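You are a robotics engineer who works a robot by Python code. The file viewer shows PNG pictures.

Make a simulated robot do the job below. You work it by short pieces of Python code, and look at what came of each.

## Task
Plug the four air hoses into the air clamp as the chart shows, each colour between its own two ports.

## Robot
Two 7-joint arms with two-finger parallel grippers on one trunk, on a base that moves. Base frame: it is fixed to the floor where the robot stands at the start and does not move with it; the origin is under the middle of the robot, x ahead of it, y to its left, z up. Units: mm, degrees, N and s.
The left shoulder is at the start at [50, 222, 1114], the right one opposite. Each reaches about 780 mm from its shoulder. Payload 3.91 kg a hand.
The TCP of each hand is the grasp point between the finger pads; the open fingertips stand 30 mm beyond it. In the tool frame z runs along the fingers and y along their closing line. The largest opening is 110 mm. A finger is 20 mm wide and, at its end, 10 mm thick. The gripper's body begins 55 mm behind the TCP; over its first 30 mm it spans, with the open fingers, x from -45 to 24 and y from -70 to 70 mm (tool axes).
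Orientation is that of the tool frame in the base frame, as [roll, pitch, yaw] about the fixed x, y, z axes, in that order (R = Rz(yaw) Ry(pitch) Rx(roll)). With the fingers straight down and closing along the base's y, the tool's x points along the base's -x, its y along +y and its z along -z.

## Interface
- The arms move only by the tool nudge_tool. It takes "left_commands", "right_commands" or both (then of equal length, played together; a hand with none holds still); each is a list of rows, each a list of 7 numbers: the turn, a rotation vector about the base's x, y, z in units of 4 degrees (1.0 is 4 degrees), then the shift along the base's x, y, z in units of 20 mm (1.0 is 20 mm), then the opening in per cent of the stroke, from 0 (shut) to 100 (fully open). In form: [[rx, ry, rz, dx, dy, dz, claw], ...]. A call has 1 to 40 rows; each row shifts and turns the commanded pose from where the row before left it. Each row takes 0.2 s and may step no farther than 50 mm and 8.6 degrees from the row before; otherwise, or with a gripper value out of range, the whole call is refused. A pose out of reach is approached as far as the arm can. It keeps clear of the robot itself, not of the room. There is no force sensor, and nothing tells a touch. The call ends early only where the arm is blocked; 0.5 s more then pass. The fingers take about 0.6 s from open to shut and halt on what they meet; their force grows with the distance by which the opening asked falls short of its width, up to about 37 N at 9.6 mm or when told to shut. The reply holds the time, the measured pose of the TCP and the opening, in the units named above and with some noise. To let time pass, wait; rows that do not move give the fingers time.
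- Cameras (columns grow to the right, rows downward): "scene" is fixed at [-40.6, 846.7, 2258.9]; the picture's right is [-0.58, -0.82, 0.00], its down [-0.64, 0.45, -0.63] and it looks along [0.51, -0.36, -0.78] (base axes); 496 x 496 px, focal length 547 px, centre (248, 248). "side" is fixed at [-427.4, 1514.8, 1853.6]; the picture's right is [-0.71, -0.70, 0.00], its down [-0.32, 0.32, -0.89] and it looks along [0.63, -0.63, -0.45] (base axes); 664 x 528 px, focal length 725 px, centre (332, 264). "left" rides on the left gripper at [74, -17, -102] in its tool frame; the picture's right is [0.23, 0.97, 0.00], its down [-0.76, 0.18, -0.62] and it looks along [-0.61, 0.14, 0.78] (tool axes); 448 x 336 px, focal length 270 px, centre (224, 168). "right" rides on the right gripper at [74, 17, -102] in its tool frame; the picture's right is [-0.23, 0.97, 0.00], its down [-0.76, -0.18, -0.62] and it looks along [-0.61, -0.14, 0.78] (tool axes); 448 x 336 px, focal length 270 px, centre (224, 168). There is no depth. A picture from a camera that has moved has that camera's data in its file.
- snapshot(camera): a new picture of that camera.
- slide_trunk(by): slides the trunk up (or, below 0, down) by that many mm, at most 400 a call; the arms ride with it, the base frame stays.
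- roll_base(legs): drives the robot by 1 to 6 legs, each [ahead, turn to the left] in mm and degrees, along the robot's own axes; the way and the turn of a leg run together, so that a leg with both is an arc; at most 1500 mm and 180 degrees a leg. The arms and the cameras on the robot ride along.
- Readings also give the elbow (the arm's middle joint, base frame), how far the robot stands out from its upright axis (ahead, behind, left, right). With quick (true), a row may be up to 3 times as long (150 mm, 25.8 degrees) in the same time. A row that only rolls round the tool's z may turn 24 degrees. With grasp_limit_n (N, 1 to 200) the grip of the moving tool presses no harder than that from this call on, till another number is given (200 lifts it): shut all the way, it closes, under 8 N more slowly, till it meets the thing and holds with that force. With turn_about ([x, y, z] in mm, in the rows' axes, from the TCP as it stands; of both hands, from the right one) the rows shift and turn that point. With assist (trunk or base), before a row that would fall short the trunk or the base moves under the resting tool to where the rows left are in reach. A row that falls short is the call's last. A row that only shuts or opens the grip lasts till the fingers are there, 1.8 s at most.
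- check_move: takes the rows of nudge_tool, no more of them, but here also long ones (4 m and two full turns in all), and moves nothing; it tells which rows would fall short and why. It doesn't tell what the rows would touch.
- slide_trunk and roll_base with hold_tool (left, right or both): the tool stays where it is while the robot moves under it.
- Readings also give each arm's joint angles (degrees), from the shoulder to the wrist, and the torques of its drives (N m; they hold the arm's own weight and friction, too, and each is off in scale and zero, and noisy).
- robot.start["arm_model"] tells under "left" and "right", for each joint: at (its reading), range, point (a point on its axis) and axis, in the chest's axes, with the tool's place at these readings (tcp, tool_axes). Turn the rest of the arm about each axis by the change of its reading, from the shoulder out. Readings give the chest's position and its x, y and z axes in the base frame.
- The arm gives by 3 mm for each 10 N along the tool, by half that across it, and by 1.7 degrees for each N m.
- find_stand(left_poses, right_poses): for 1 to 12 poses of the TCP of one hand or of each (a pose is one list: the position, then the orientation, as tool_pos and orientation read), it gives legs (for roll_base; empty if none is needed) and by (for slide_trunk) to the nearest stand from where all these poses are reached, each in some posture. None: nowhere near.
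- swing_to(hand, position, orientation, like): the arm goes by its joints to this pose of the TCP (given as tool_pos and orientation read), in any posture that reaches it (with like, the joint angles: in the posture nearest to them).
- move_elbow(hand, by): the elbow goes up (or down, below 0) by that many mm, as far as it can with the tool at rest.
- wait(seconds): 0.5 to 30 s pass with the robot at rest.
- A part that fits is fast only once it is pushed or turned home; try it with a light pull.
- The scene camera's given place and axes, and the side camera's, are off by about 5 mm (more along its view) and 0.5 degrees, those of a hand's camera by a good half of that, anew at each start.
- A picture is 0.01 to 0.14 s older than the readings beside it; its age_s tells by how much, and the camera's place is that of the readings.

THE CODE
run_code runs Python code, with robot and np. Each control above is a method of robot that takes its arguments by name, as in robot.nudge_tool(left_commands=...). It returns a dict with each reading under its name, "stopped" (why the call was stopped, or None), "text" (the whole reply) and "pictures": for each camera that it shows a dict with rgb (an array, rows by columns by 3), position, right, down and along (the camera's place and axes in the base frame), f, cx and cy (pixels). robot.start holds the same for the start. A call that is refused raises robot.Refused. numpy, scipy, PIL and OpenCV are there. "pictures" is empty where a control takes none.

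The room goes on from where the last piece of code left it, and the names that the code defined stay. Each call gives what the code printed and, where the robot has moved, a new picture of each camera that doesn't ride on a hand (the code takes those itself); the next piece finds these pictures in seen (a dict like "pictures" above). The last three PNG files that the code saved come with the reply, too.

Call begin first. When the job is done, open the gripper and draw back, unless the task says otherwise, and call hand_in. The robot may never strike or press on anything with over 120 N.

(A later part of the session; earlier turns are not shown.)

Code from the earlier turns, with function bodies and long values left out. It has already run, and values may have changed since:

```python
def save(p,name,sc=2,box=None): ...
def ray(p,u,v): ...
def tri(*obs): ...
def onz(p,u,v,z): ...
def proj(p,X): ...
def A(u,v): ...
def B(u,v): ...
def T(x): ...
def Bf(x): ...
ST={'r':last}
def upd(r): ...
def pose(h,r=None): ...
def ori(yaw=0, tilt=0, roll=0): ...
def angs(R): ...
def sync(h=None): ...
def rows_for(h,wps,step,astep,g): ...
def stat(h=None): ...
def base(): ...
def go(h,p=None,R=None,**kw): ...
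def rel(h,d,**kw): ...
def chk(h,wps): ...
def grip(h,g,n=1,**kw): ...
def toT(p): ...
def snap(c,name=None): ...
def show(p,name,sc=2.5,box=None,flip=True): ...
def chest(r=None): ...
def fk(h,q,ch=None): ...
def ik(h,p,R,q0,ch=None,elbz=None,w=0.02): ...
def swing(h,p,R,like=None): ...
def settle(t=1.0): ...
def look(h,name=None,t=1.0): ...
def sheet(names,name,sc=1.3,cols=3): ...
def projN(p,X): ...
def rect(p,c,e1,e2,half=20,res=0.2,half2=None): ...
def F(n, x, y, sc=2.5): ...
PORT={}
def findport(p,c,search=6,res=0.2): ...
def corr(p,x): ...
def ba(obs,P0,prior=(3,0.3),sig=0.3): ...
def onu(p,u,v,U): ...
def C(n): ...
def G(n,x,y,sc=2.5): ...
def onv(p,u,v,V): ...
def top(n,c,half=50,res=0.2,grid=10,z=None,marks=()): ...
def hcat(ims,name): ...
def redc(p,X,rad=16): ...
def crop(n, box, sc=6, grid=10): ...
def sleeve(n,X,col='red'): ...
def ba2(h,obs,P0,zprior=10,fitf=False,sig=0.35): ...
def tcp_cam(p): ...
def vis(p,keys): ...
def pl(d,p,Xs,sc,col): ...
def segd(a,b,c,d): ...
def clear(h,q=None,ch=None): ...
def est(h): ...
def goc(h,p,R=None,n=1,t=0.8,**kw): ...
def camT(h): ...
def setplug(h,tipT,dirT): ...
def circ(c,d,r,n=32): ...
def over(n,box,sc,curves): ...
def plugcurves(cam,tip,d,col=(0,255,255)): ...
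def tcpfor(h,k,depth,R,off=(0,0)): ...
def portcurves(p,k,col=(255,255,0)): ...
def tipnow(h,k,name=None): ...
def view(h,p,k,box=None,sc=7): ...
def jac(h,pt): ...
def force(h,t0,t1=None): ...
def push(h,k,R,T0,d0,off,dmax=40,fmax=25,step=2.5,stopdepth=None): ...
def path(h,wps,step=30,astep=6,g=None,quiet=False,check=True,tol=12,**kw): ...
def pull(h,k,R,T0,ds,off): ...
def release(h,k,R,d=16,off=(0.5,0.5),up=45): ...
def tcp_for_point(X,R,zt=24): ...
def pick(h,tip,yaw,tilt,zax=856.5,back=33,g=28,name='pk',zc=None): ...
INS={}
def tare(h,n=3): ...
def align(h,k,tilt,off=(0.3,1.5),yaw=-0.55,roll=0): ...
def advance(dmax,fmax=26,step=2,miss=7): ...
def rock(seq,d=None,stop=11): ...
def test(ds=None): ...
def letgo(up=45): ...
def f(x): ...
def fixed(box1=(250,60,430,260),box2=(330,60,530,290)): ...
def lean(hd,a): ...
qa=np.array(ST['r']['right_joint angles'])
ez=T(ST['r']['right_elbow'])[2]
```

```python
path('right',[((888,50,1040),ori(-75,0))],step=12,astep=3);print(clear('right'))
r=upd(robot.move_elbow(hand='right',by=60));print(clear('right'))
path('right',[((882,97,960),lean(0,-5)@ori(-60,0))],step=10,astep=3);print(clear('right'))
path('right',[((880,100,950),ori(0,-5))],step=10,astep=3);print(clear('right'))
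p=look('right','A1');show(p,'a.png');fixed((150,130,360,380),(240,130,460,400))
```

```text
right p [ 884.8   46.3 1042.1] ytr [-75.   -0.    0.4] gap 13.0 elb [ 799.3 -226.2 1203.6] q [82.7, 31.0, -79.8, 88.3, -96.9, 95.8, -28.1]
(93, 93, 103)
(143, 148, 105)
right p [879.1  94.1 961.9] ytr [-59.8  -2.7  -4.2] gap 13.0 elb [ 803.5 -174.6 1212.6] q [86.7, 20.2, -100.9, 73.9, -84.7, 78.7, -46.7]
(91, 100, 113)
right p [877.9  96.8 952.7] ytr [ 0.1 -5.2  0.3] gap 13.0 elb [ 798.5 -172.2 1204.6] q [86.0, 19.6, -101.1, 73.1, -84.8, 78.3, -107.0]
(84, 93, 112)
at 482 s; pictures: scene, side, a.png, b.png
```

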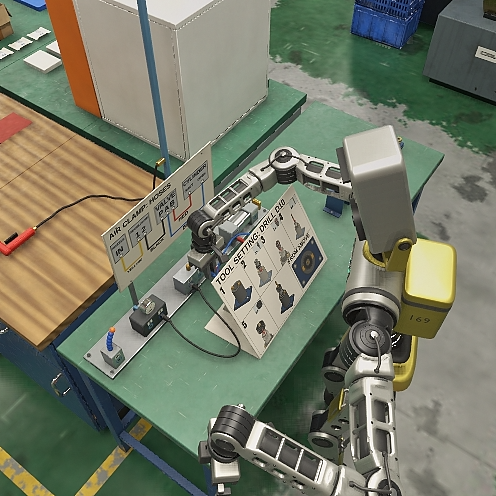

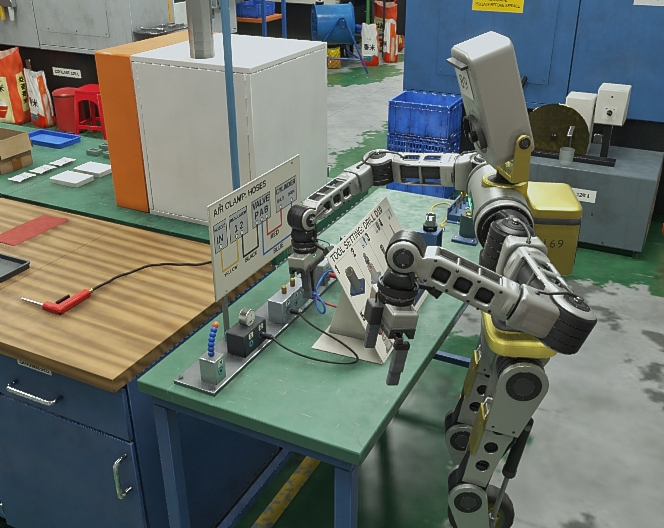

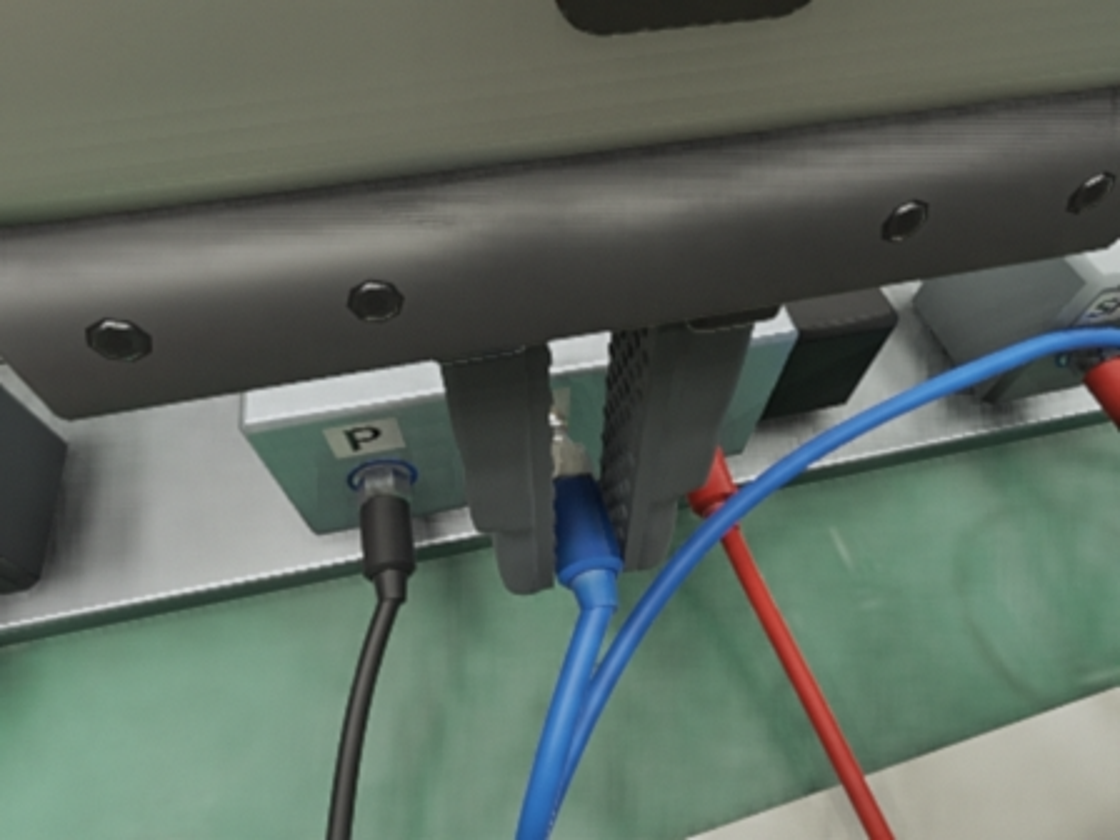

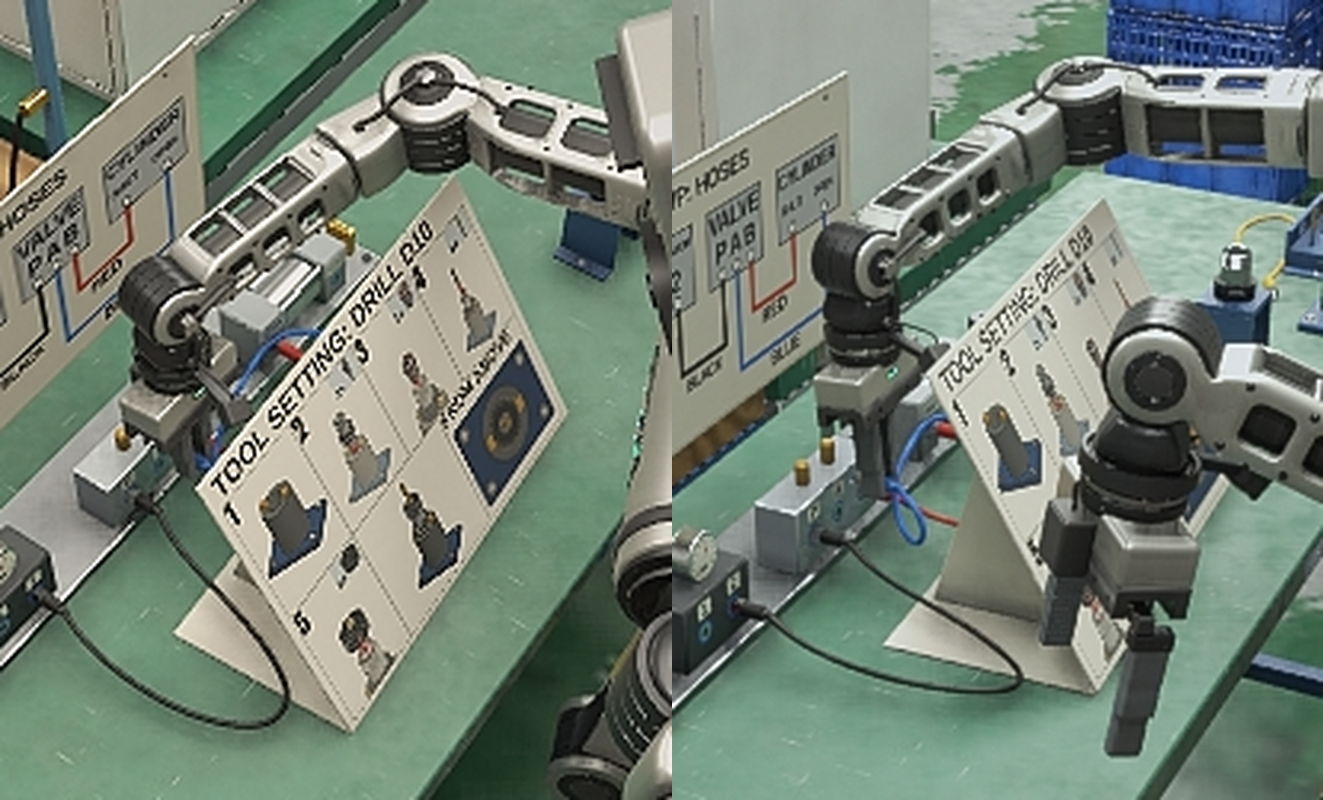

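```python
r=upd(robot.move_elbow(hand='right',by=80));print(clear('right'))
go('right',(878,98,925),ori(0,-5.2),step=8);print(clear('right'))
r=upd(robot.move_elbow(hand='right',by=40));print(clear('right'))
align('right','A',-5.2,off=(0,1.5))
```

```text
(108, 169, 113)
right p [877.   94.8 926.8] ytr [-0.  -5.2  0.2] gap 13.0 elb [ 794.4 -137.1 1256.7] q [97.4, 12.8, -127.2, 71.8, -63.9, 61.0, -111.4]
(92, 141, 113)
(96, 174, 114)
right p [882.8  97.5 917.2] ytr [-0.5 -5.3  0.2] gap 13.0 elb [ 786.6 -107.9 1275. ] q [101.2, 6.6, -139.8, 68.6, -49.5, 54.3, -118.0]
right p [887.8  98.  915.4] ytr [-0.5 -5.  -0.2] gap 13.0 elb [ 791.7 -113.1 1260.5] q [99.0, 8.1, -135.0, 67.0, -54.8, 57.6, -116.3]
(93, 146, 125)
tip-port [-1.2  0.6  2.3] cmd [-2.   0.   1.5] ytr [-0.5 -5.1 -0.2] gap 13.0
at 494 s; pictures: scene, side, b.png
```

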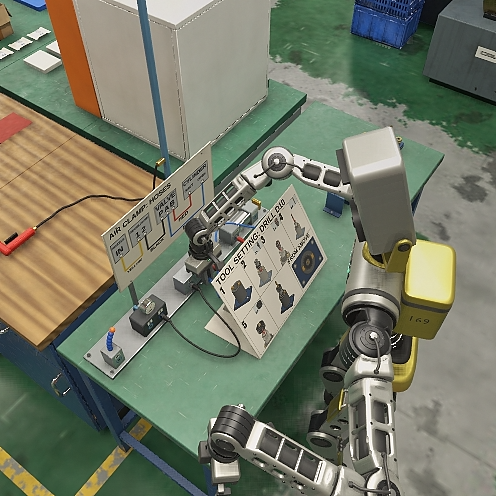

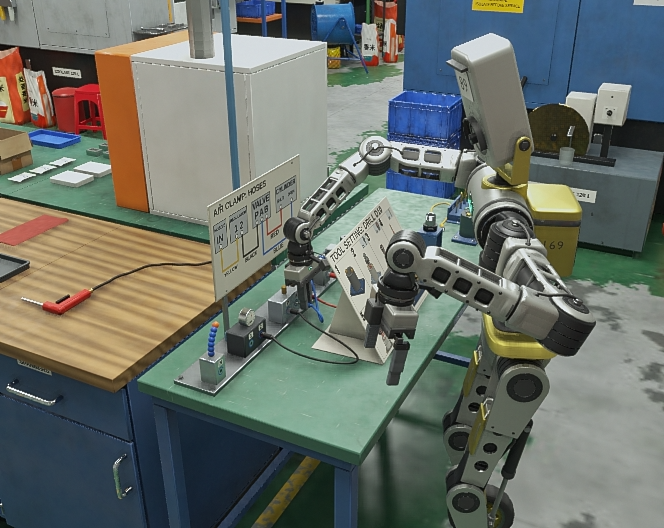

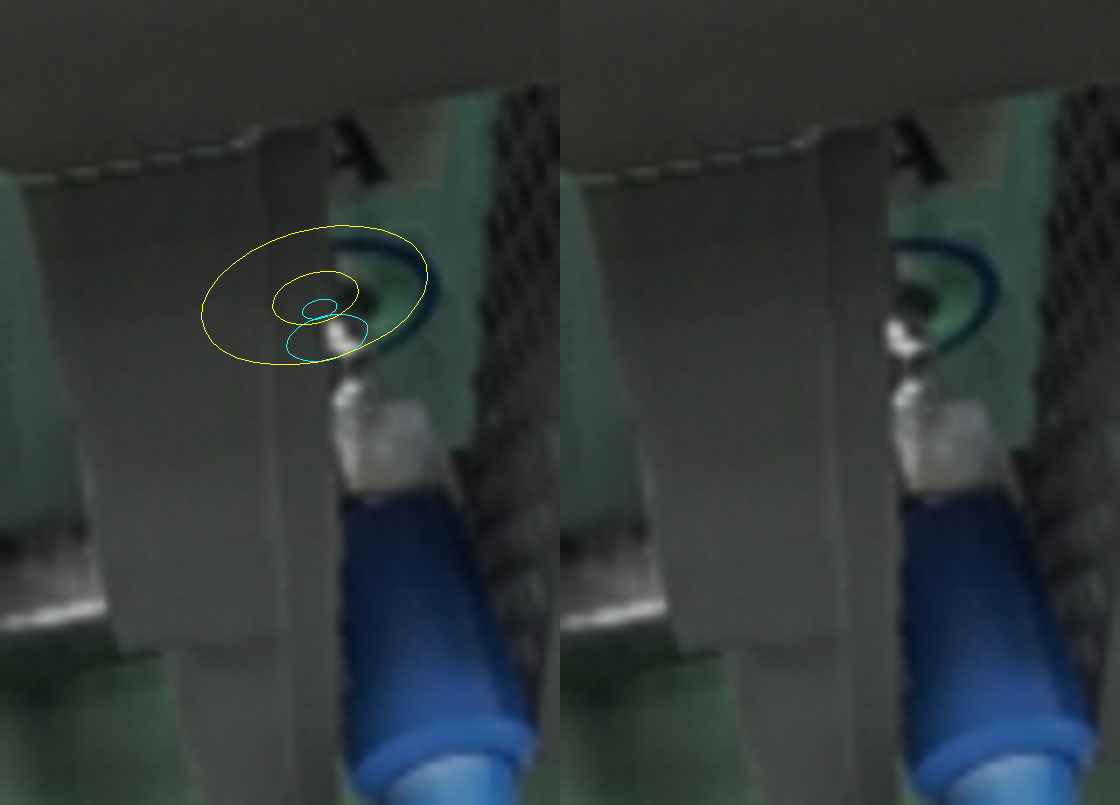

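```python
INS['off']=np.array([-1.2,0.8])
advance(10)
```

```text
cmd 0.0 [-1.2  0.8] tip [ 0.4 -1.2  1.2] F [-0.1 -0.1  0.5] ytr [-0.5 -5.1 -0.2]
cmd 2.0 [-1.2  0.8] tip [ 1.6 -0.5  2.6] F [ 1.4 -0.7 -1.5] ytr [-0.5 -5.1 -0.1]
cmd 4.0 [-1.2  0.8] tip [ 1.9 -0.5  2. ] F [ 2.7 -0.2 -2.1] ytr [-0.5 -5.2 -0.2]
cmd 6.0 [-1.2  0.8] tip [ 4.9 -1.3  1.5] F [ 3.  -0.7 -1.8] ytr [-0.5 -5.3 -0.3]
cmd 8.0 [-1.   1.2] tip [5.5 0.3 1.8] F [ 5.1  0.8 -2.9] ytr [-0.6 -5.4 -0.3]
cmd 10.0 [-1.2  1.8] tip [ 6.4 -0.7  1.2] F [ 7.2  0.9 -1.9] ytr [-0.5 -5.6 -0.3]
at 501 s; pictures: scene, side, a.png
```

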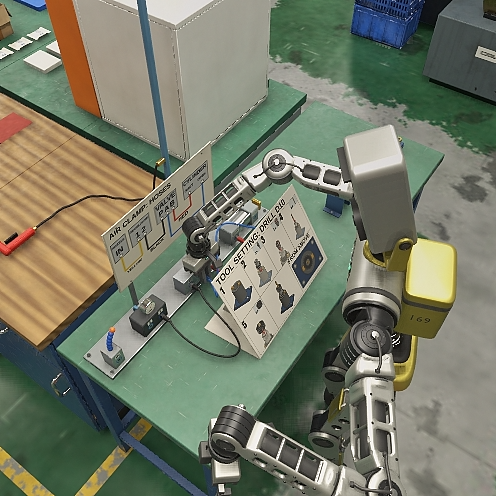

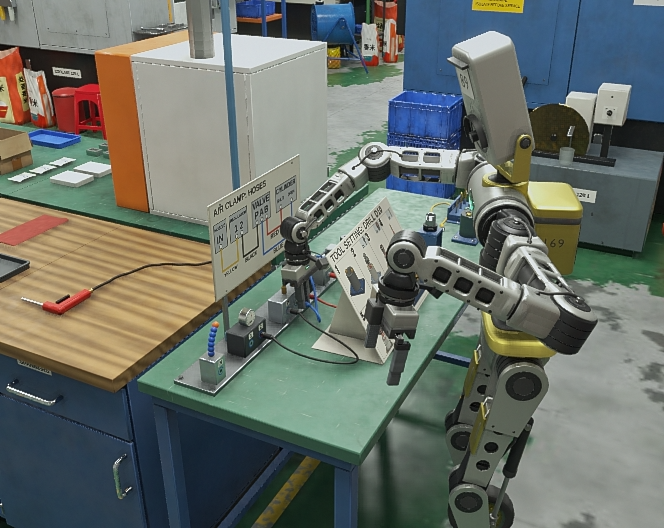

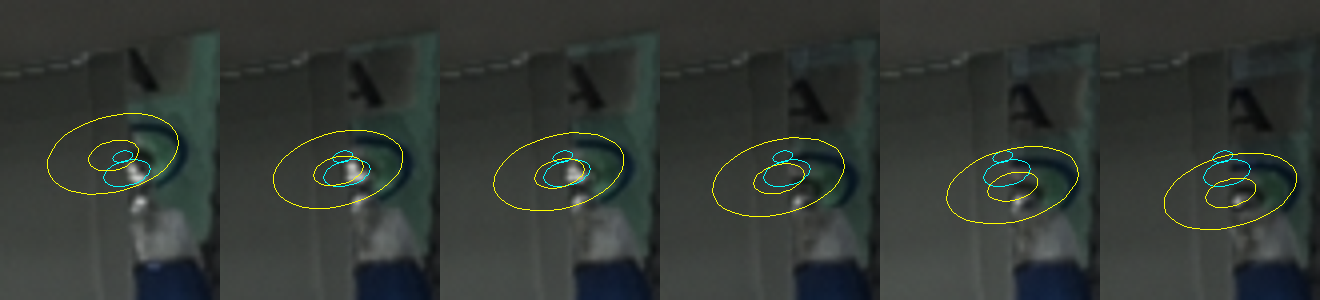

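```python
advance(34,fmax=22)
```

```text
cmd 12.0 [-1.5  2.2] tip [ 6.8 -0.3  1.5] F [10.1  1.6 -0.5] ytr [-0.4 -5.5 -0.4]
cmd 14.0 [-2.   2.4] tip [ 7.5 -0.4  2.2] F [11.5  0.7 -0.7] ytr [-0.4 -5.5 -0.3]
cmd 16.0 [-2.2  2.5] tip [7.8 0.6 1. ] F [13.7  0.8 -0.8] ytr [-0.3 -5.8 -0.3]
cmd 18.0 [-2.4  2.7] tip [ 9.2 -0.5  1.4] F [16.5  1.  -1.3] ytr [-0.3 -5.8 -0.4]
cmd 20.0 [-2.7  3. ] tip [12.6  0.2  2.2] F [12.5 -0.9 -0. ] ytr [-0.2 -5.2 -0.1]
cmd 22.0 [-2.5  3. ] tip [12.5 -0.2  2. ] F [15.2 -0.2 -0.7] ytr [-0.1 -5.3 -0.2]
cmd 24.0 [-2.4  3.1] tip [12.3  0.2  1.8] F [19.6  1.5 -1.9] ytr [-0.2 -5.7 -0.3]
cmd 26.0 [-2.9  3.6] tip [12.6  0.1  1.5] F [23.4  1.3 -1.6] ytr [-0.3 -5.7 -0.3]
at 508 s; pictures: scene, side, a.png
```

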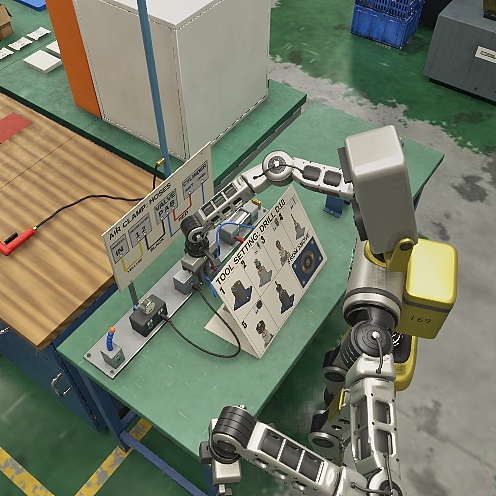

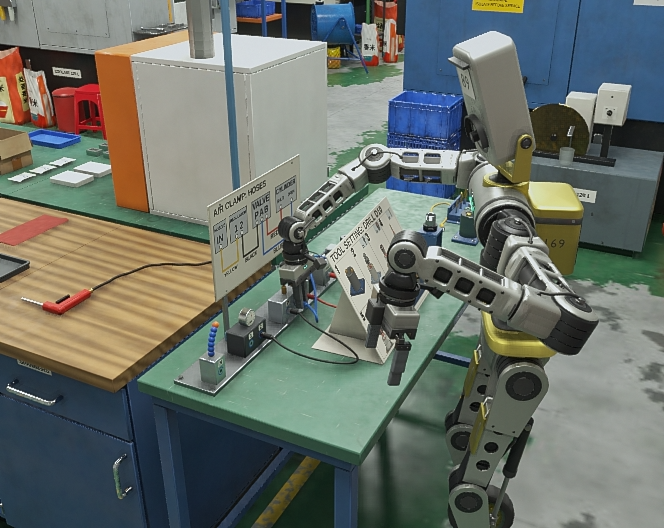

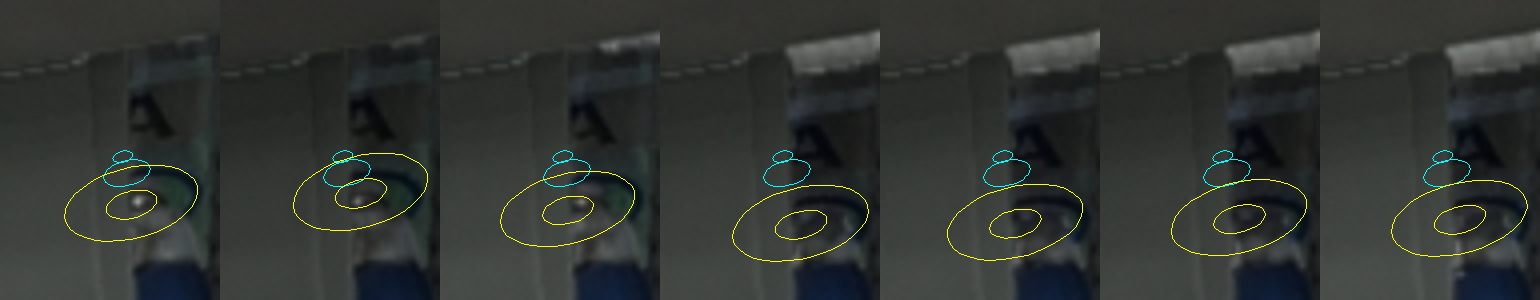

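```python
test()
f=force('right',INS['T0'])
if f[0]<-5:
    letgo(60);print(clear('right'))
    show(look('right','A2'),'b.png',2)
```

```text
cmd 16.6 tip [12.5 -0.4 -0. ] F [ 9.7  2.5 -1.6] ytr [-0.3 -5.9 -0.3]
cmd 11.6 tip [12.2 -0.4  0. ] F [-4.3  1.   2.7] ytr [-0.6 -4.9 -0.1]
cmd 8.6 tip [12.6 -0.5  0.8] F [-10.7  -0.5   4.4] ytr [-0.5 -4.5 -0.1]
gap 30.9
right p [903.   97.3 977.3] ytr [-0.5 -4.9 -0.1] gap 30.9 elb [ 795.7 -138.7 1274.8] q [100.9, 13.1, -123.9, 67.2, -61.5, 68.5, -115.2]
(129, 158, 134)
at 518 s; pictures: scene, side, a.png, b.png
```

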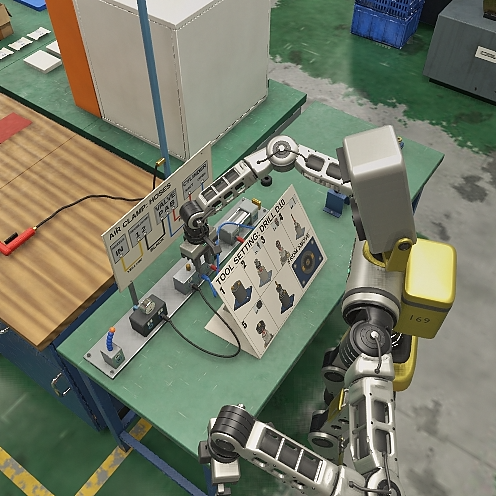

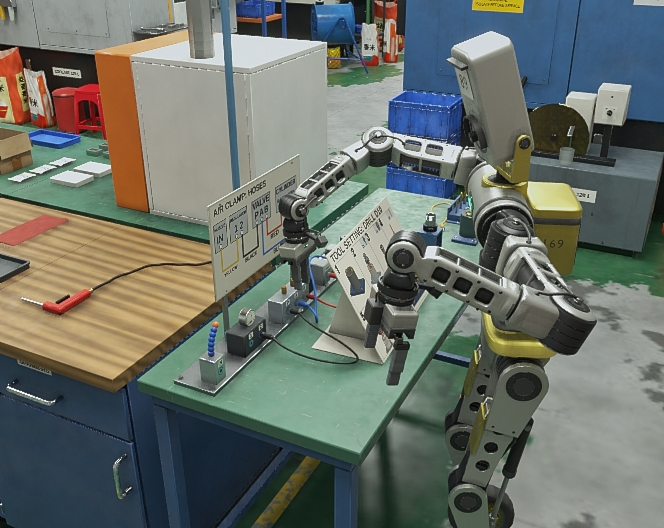

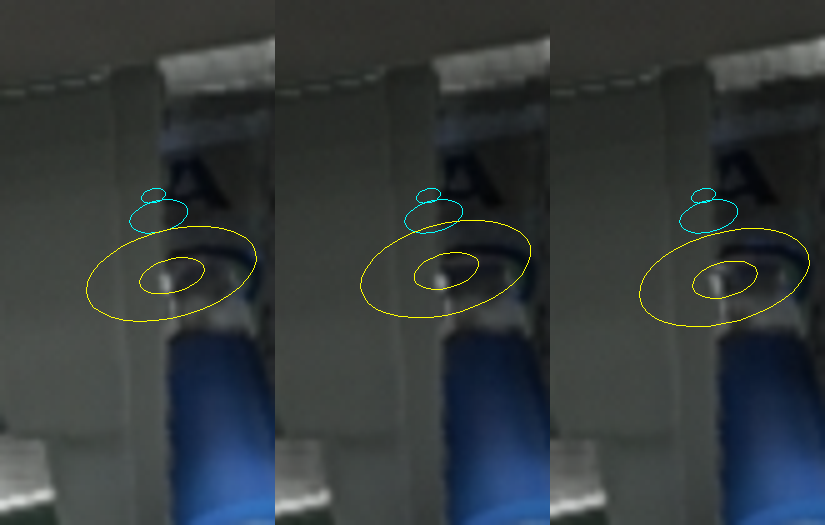

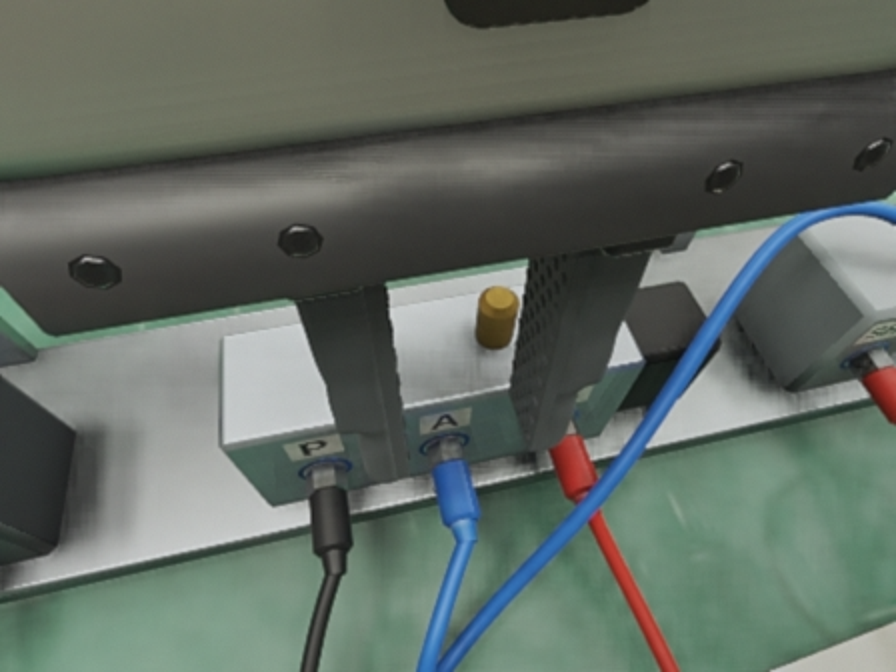

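```python
path('right',[((903,97,1120),ori(0,-3))],step=15)
path('right',[((900,-50,1130),ori(0,-5))],step=20,g=100);p1=look('right','A3')
path('right',[((890,-250,1130),ori(0,-5))],step=20);p2=look('right','A4')
show(p1,'a.png');show(p2,'b.png')
```

```text
right p [ 904.5   97.9 1120.3] ytr [ 0.  -3.3 -0.1] gap 30.9 elb [ 775.9 -153.9 1345.7] q [115.1, 14.5, -118.8, 67.3, -55.9, 82.5, -116.1]
right p [ 900.7  -48.7 1129.2] ytr [ 0.2 -5.   0.1] gap 110.0 elb [ 759.4 -288.7 1351.3] q [122.8, 40.0, -122.3, 88.7, -60.6, 84.1, -120.6]
right p [ 890. -248. 1131.] ytr [ 0.1 -5.   0.1] gap 110.0 elb [ 680.4 -423.9 1294.5] q [132.5, 72.8, -124.9, 97.3, -74.3, 98.4, -138.0]
at 527 s; pictures: scene, side, a.png, b.png
```

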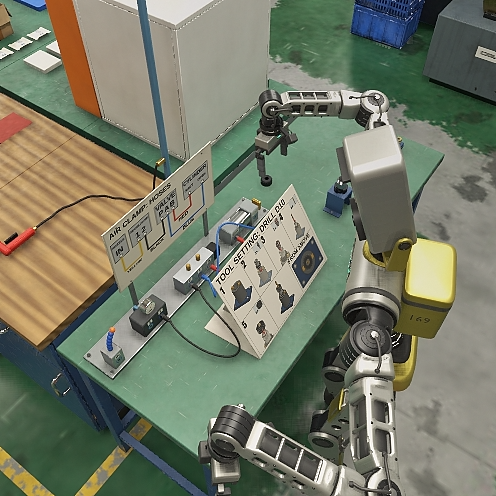

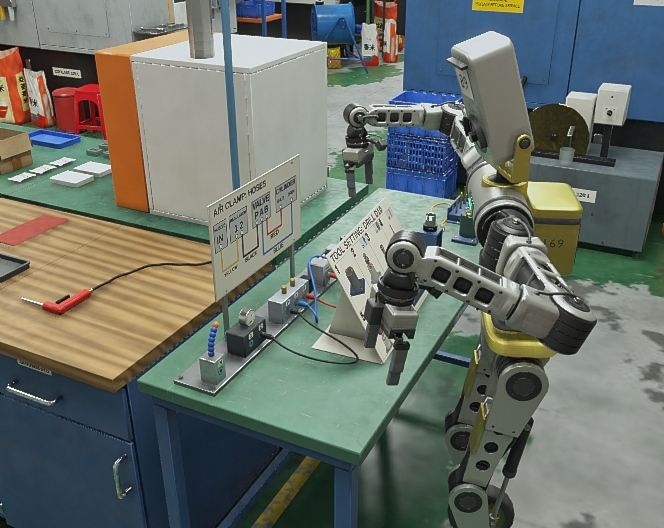

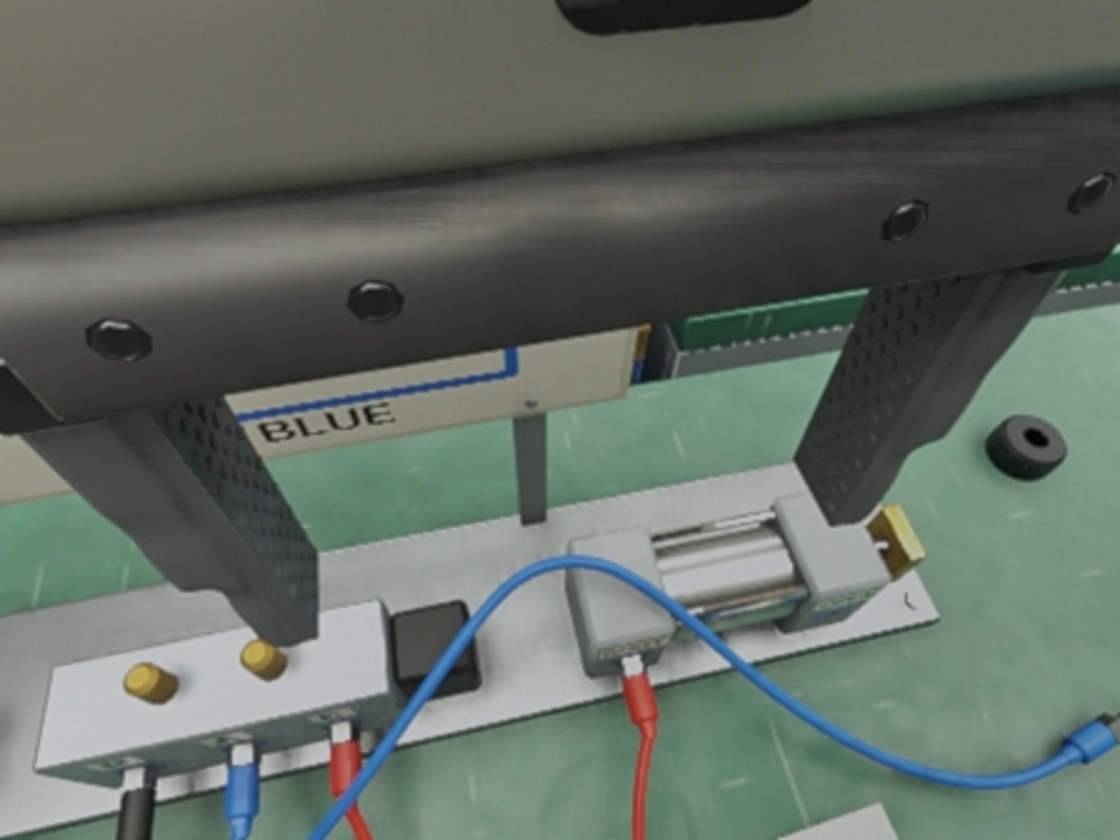

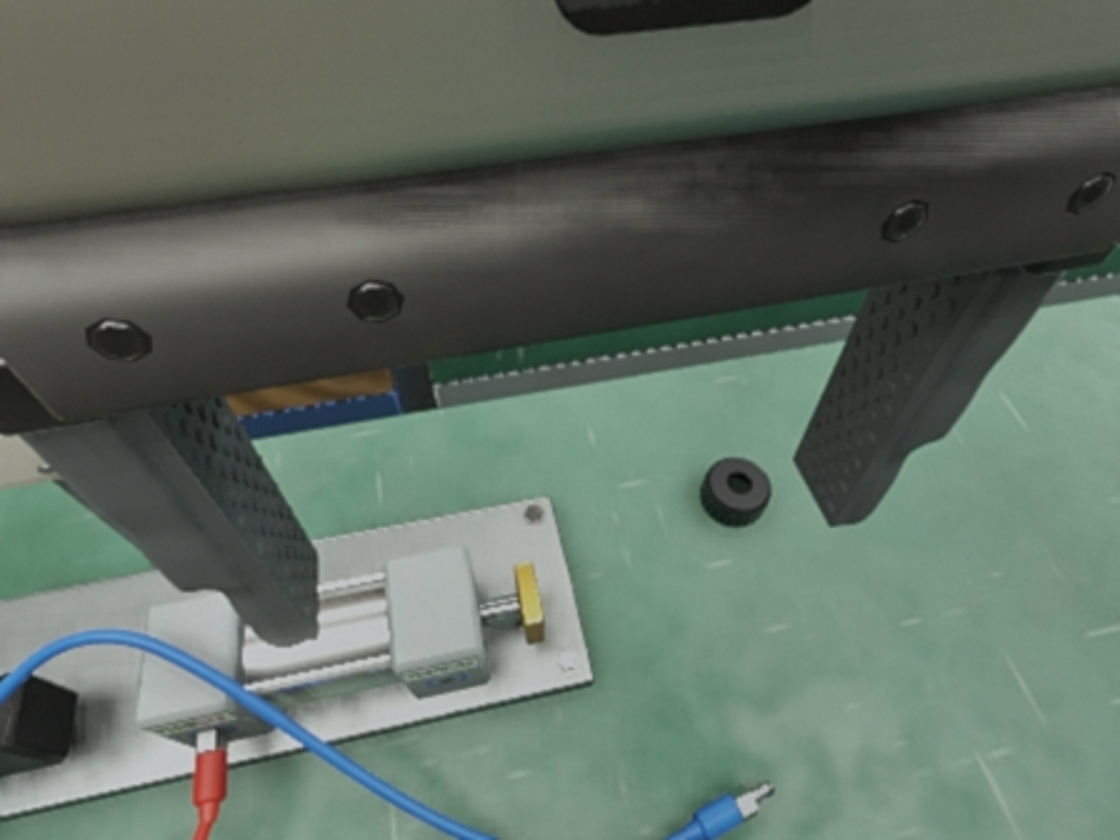

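```python
print(onz(*G('A4',772,789),856.5),onz(*G('A4',700,828),856.5))
path('right',[((860,-330,1080),ori(-50,-3)),((845,-335,930),ori(-70,-7))],g=40,step=15);print(clear('right'))
p=look('right','A5');show(p,'a.png');top('A5',(845,-335,856.5),45,0.15).save('b.png')
```

```text
[ 839.3 -347.7  856.5] [ 831.4 -306.8  856.5]
right p [ 848.4 -333.4  931.5] ytr [-69.9  -6.8   0. ] gap 44.1 elb [ 608.1 -474.5 1219.5] q [114.3, 93.6, -134.7, 101.1, -88.4, 69.3, -83.1]
(163, 288, 161)
at 533 s; pictures: scene, side, a.png, b.png
```

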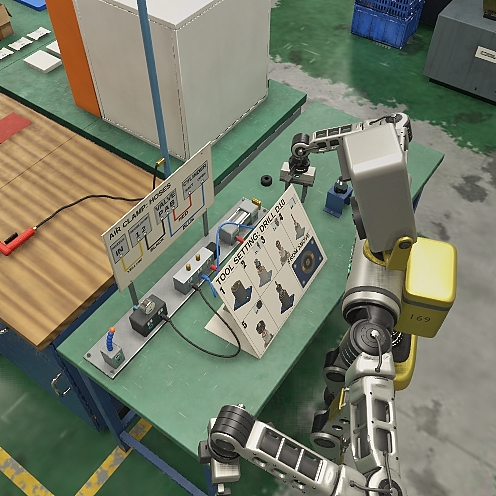

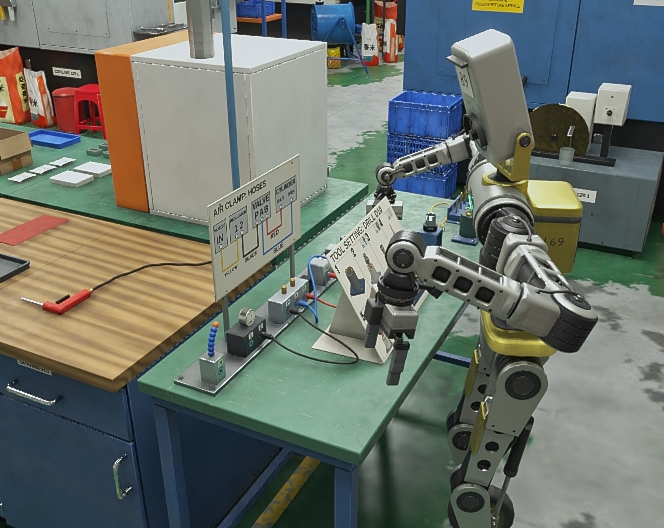

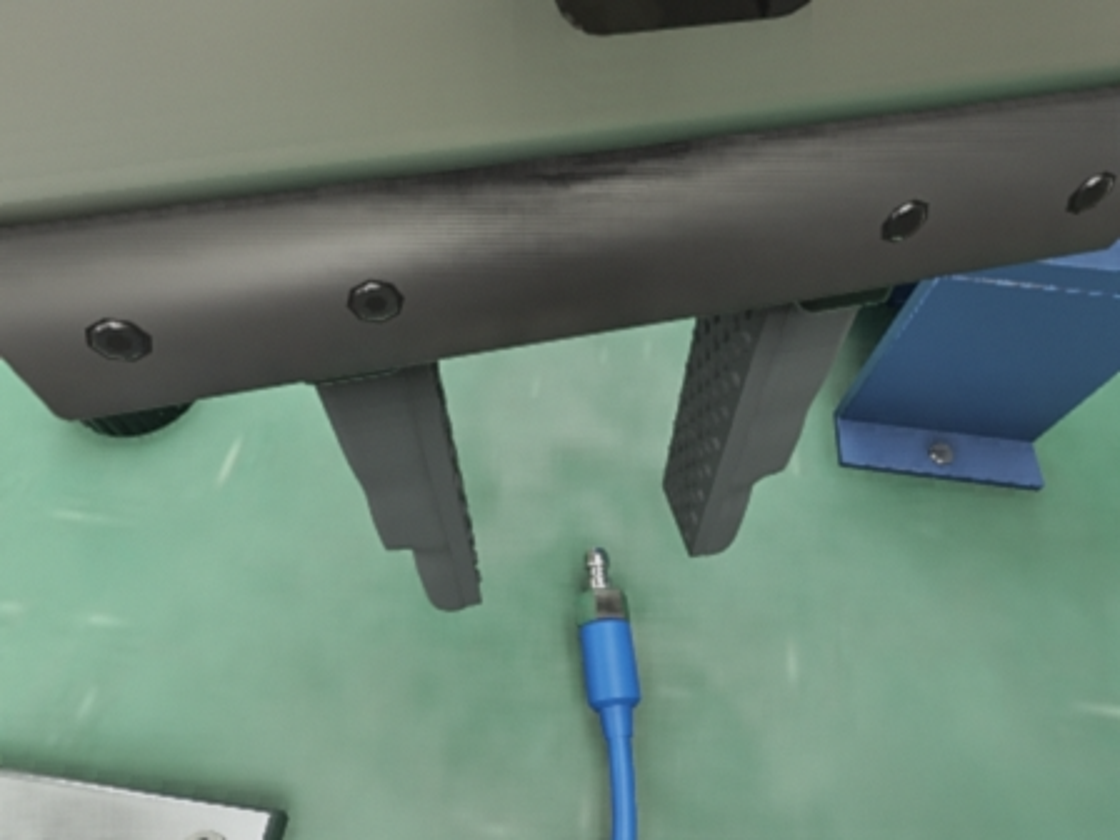

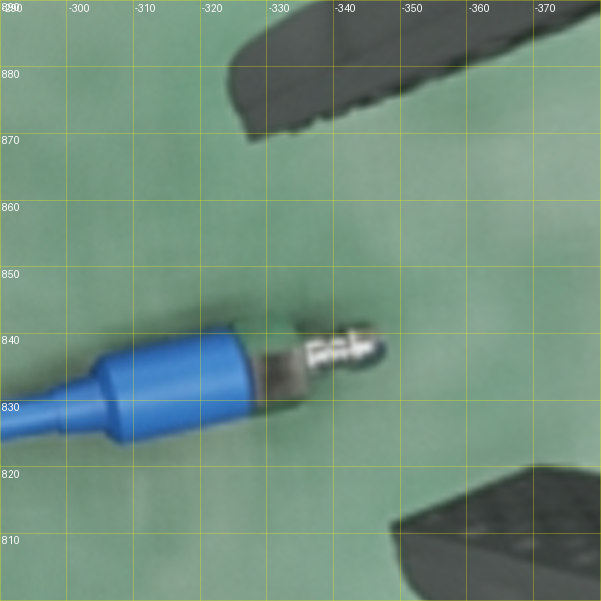

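```python
pick('right',(838.5,-348),-78.4,-7,back=32.5)
```

```text
right p [ 832.2 -319.7  895.3] ytr [-78.5  -6.9   0. ] gap 31.0 elb [ 621.  -468.7 1221.9] q [109.1, 91.5, -138.3, 103.4, -90.5, 59.4, -70.8]
(146, 285, 146)
right p [ 834.4 -317.8  882.3] ytr [-78.5  -6.9   0. ] gap 31.0 elb [ 627.2 -465.6 1224.5] q [106.9, 89.1, -139.6, 101.8, -89.5, 55.6, -70.9]
(149, 281, 149)
gap 12.6
(array([-32.8,   0. ,  21.4]), array([-1. ,  0. , -0.1]))
at 541 s; pictures: scene, side, a.png
```

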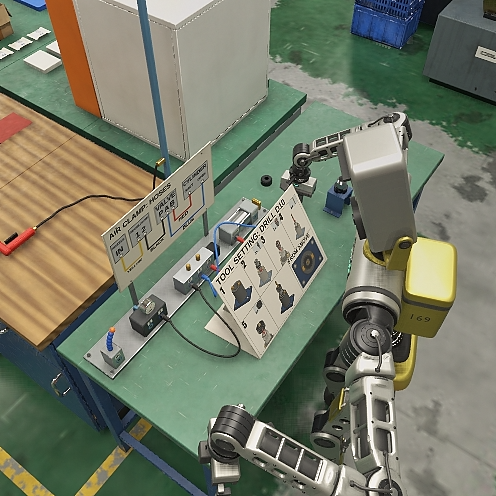

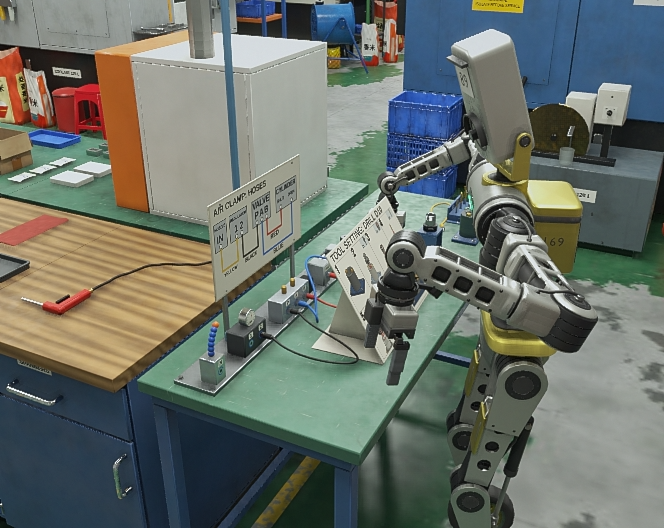

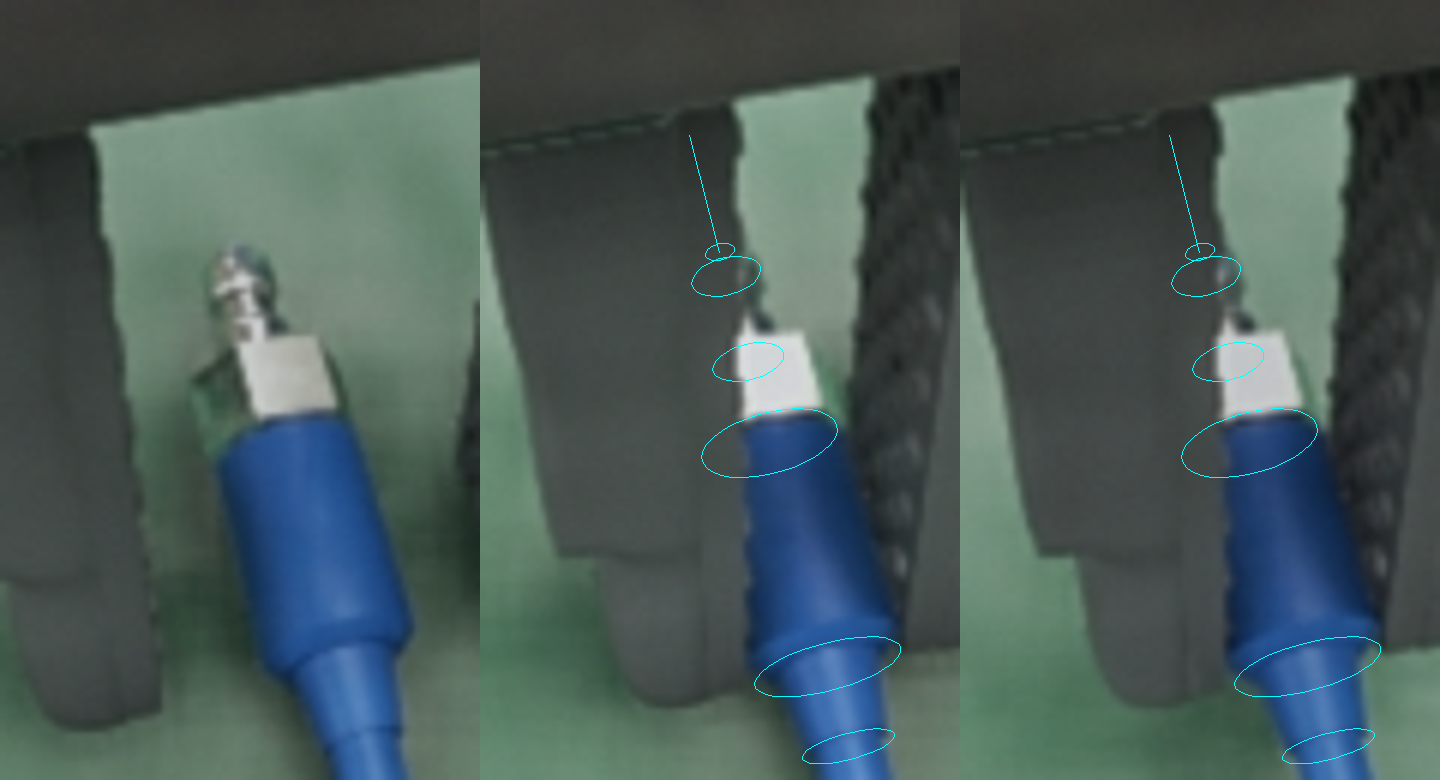

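```python
path('right',[((862,-300,925),ori(-30,-6)),((872,-260,922),ori(0,-5.5))],step=10,astep=4);print(clear('right'))
r=upd(robot.move_elbow(hand='right',by=50));print(clear('right'))
go('right',(876,-222,918),ori(0,-5.5),step=8);print(clear('right'))
p=look('right','A6');show(p,'a.png');fixed((150,130,360,380),(240,130,460,400));print(findport(C(p),PORT['OPEN']))
```

```text
right p [ 872.4 -260.2  920.9] ytr [ 0.  -5.6 -0.1] gap 12.6 elb [ 693.2 -423.9 1237.5] q [100.2, 74.6, -126.2, 98.8, -87.3, 67.7, -137.6]
(105, 247, 112)
(105, 248, 112)
right p [ 876.6 -222.8  915.2] ytr [-0.1 -5.6 -0.1] gap 12.6 elb [ 720.  -396.7 1255. ] q [101.7, 66.5, -131.6, 97.9, -84.6, 62.7, -132.4]
(88, 232, 105)
(array([ 916.8, -197.4,  889. ]), 0.7099854946136475, array([271.8, 180. ]))
at 550 s; pictures: scene, side, a.png, b.png
```

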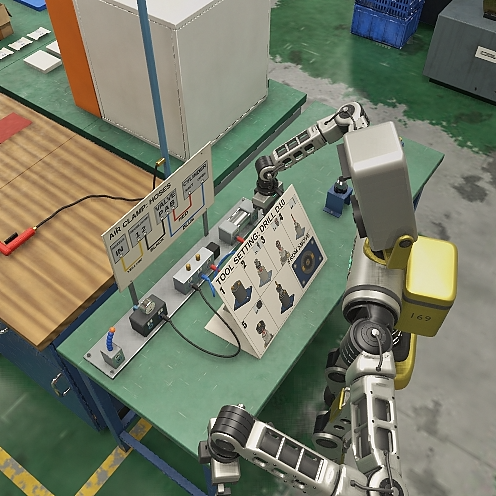

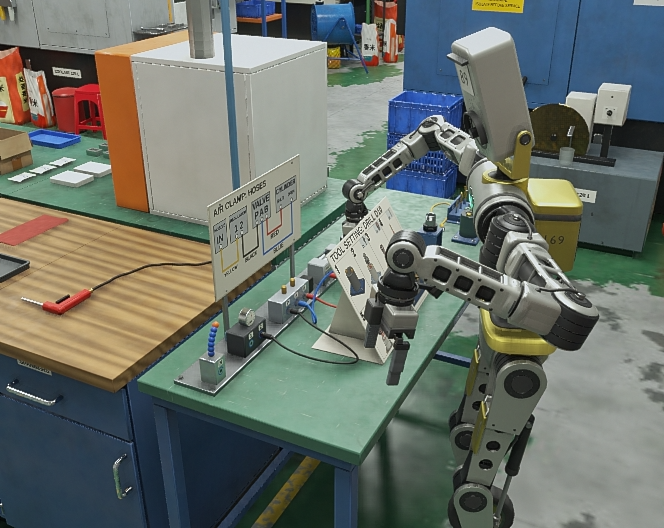

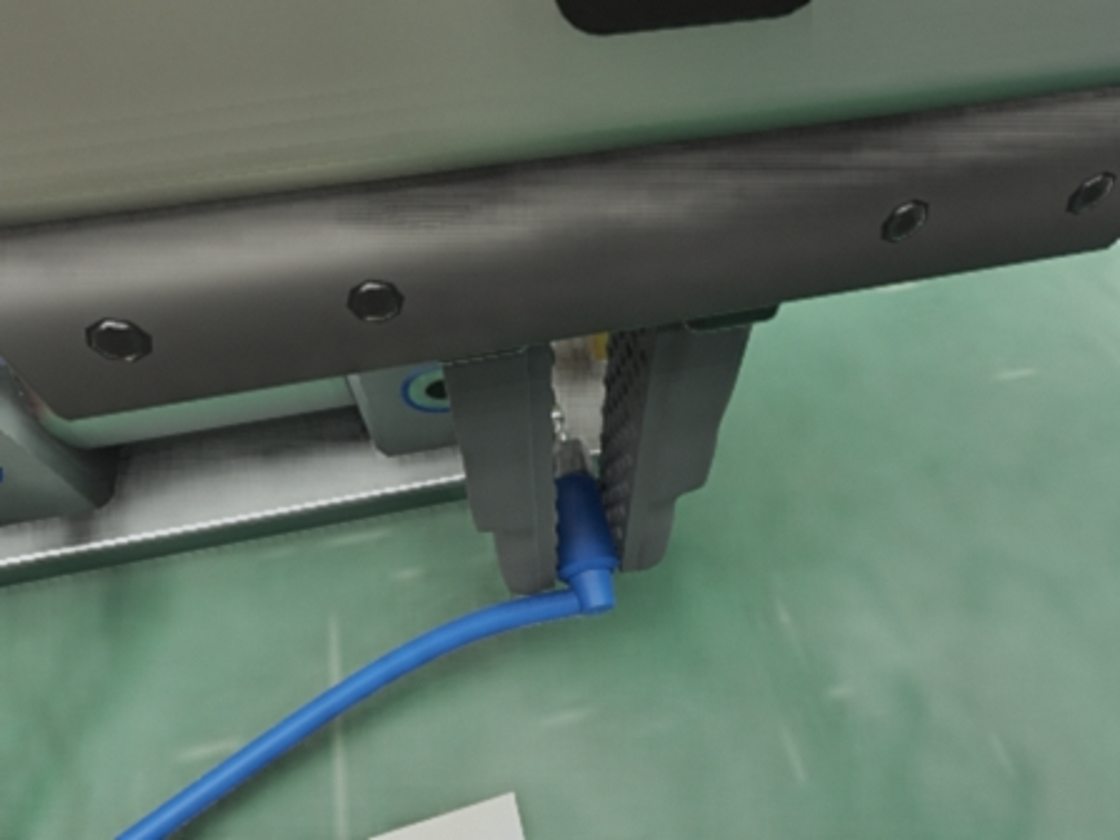

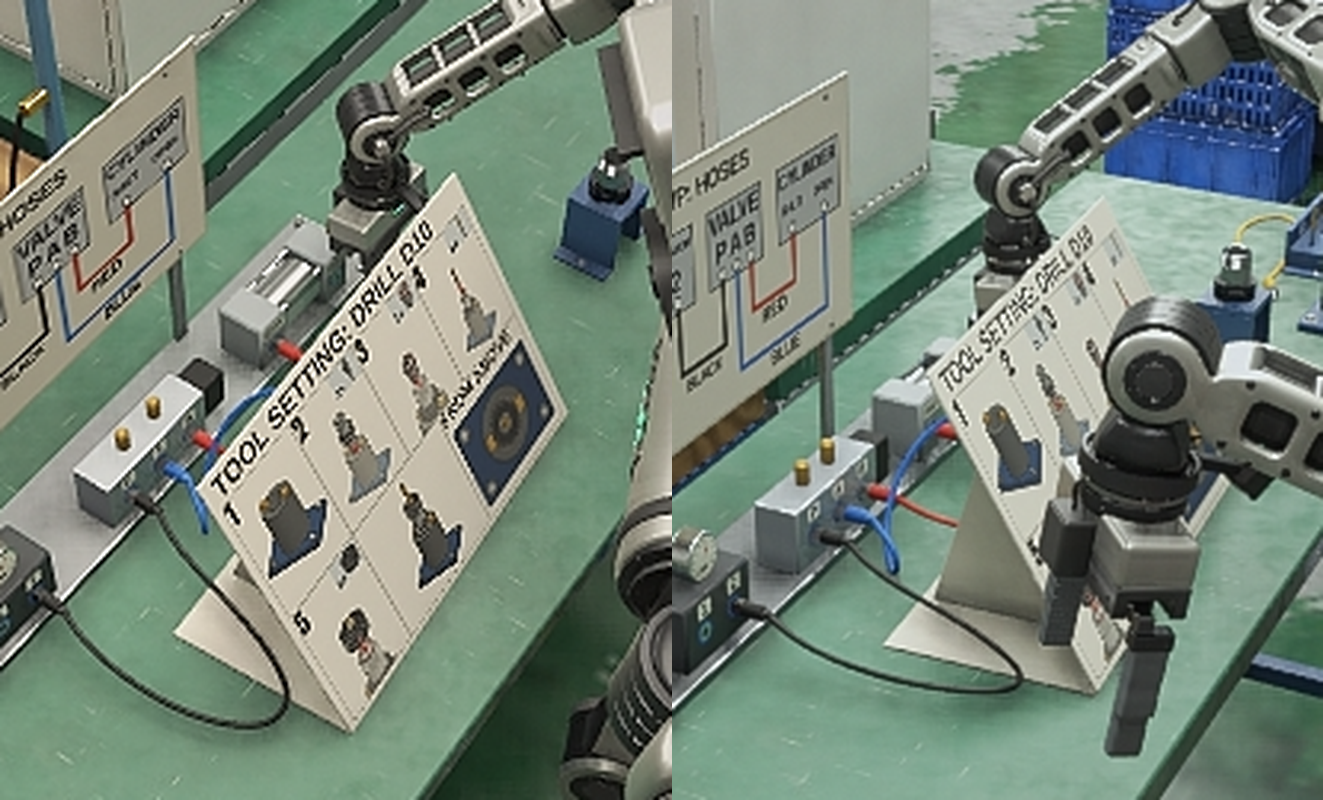

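```python
sync('left');stat('left')
path('left',[((700,430,1150),ori(15,5)),((800,340,1060),ori(5,0,-35))],step=25)
p=look('left','A7');show(p,'a.png')
```

```text
left p [ 474.7  574.9 1150. ] ytr [42.1 10.  -0.1] gap 110.2 elb [ 189.7  477.8 1230.9] q [99.8, 105.2, -78.1, 112.5, -89.0, 101.9, -151.6]
left p [ 800.1  339.4 1058.2] ytr [  5.   -0.2 -35.4] gap 110.2 elb [ 506.6  474.4 1195.3] q [77.6, 41.2, -74.4, 72.4, -66.9, 85.3, -166.2]
at 555 s; pictures: scene, side, a.png
```

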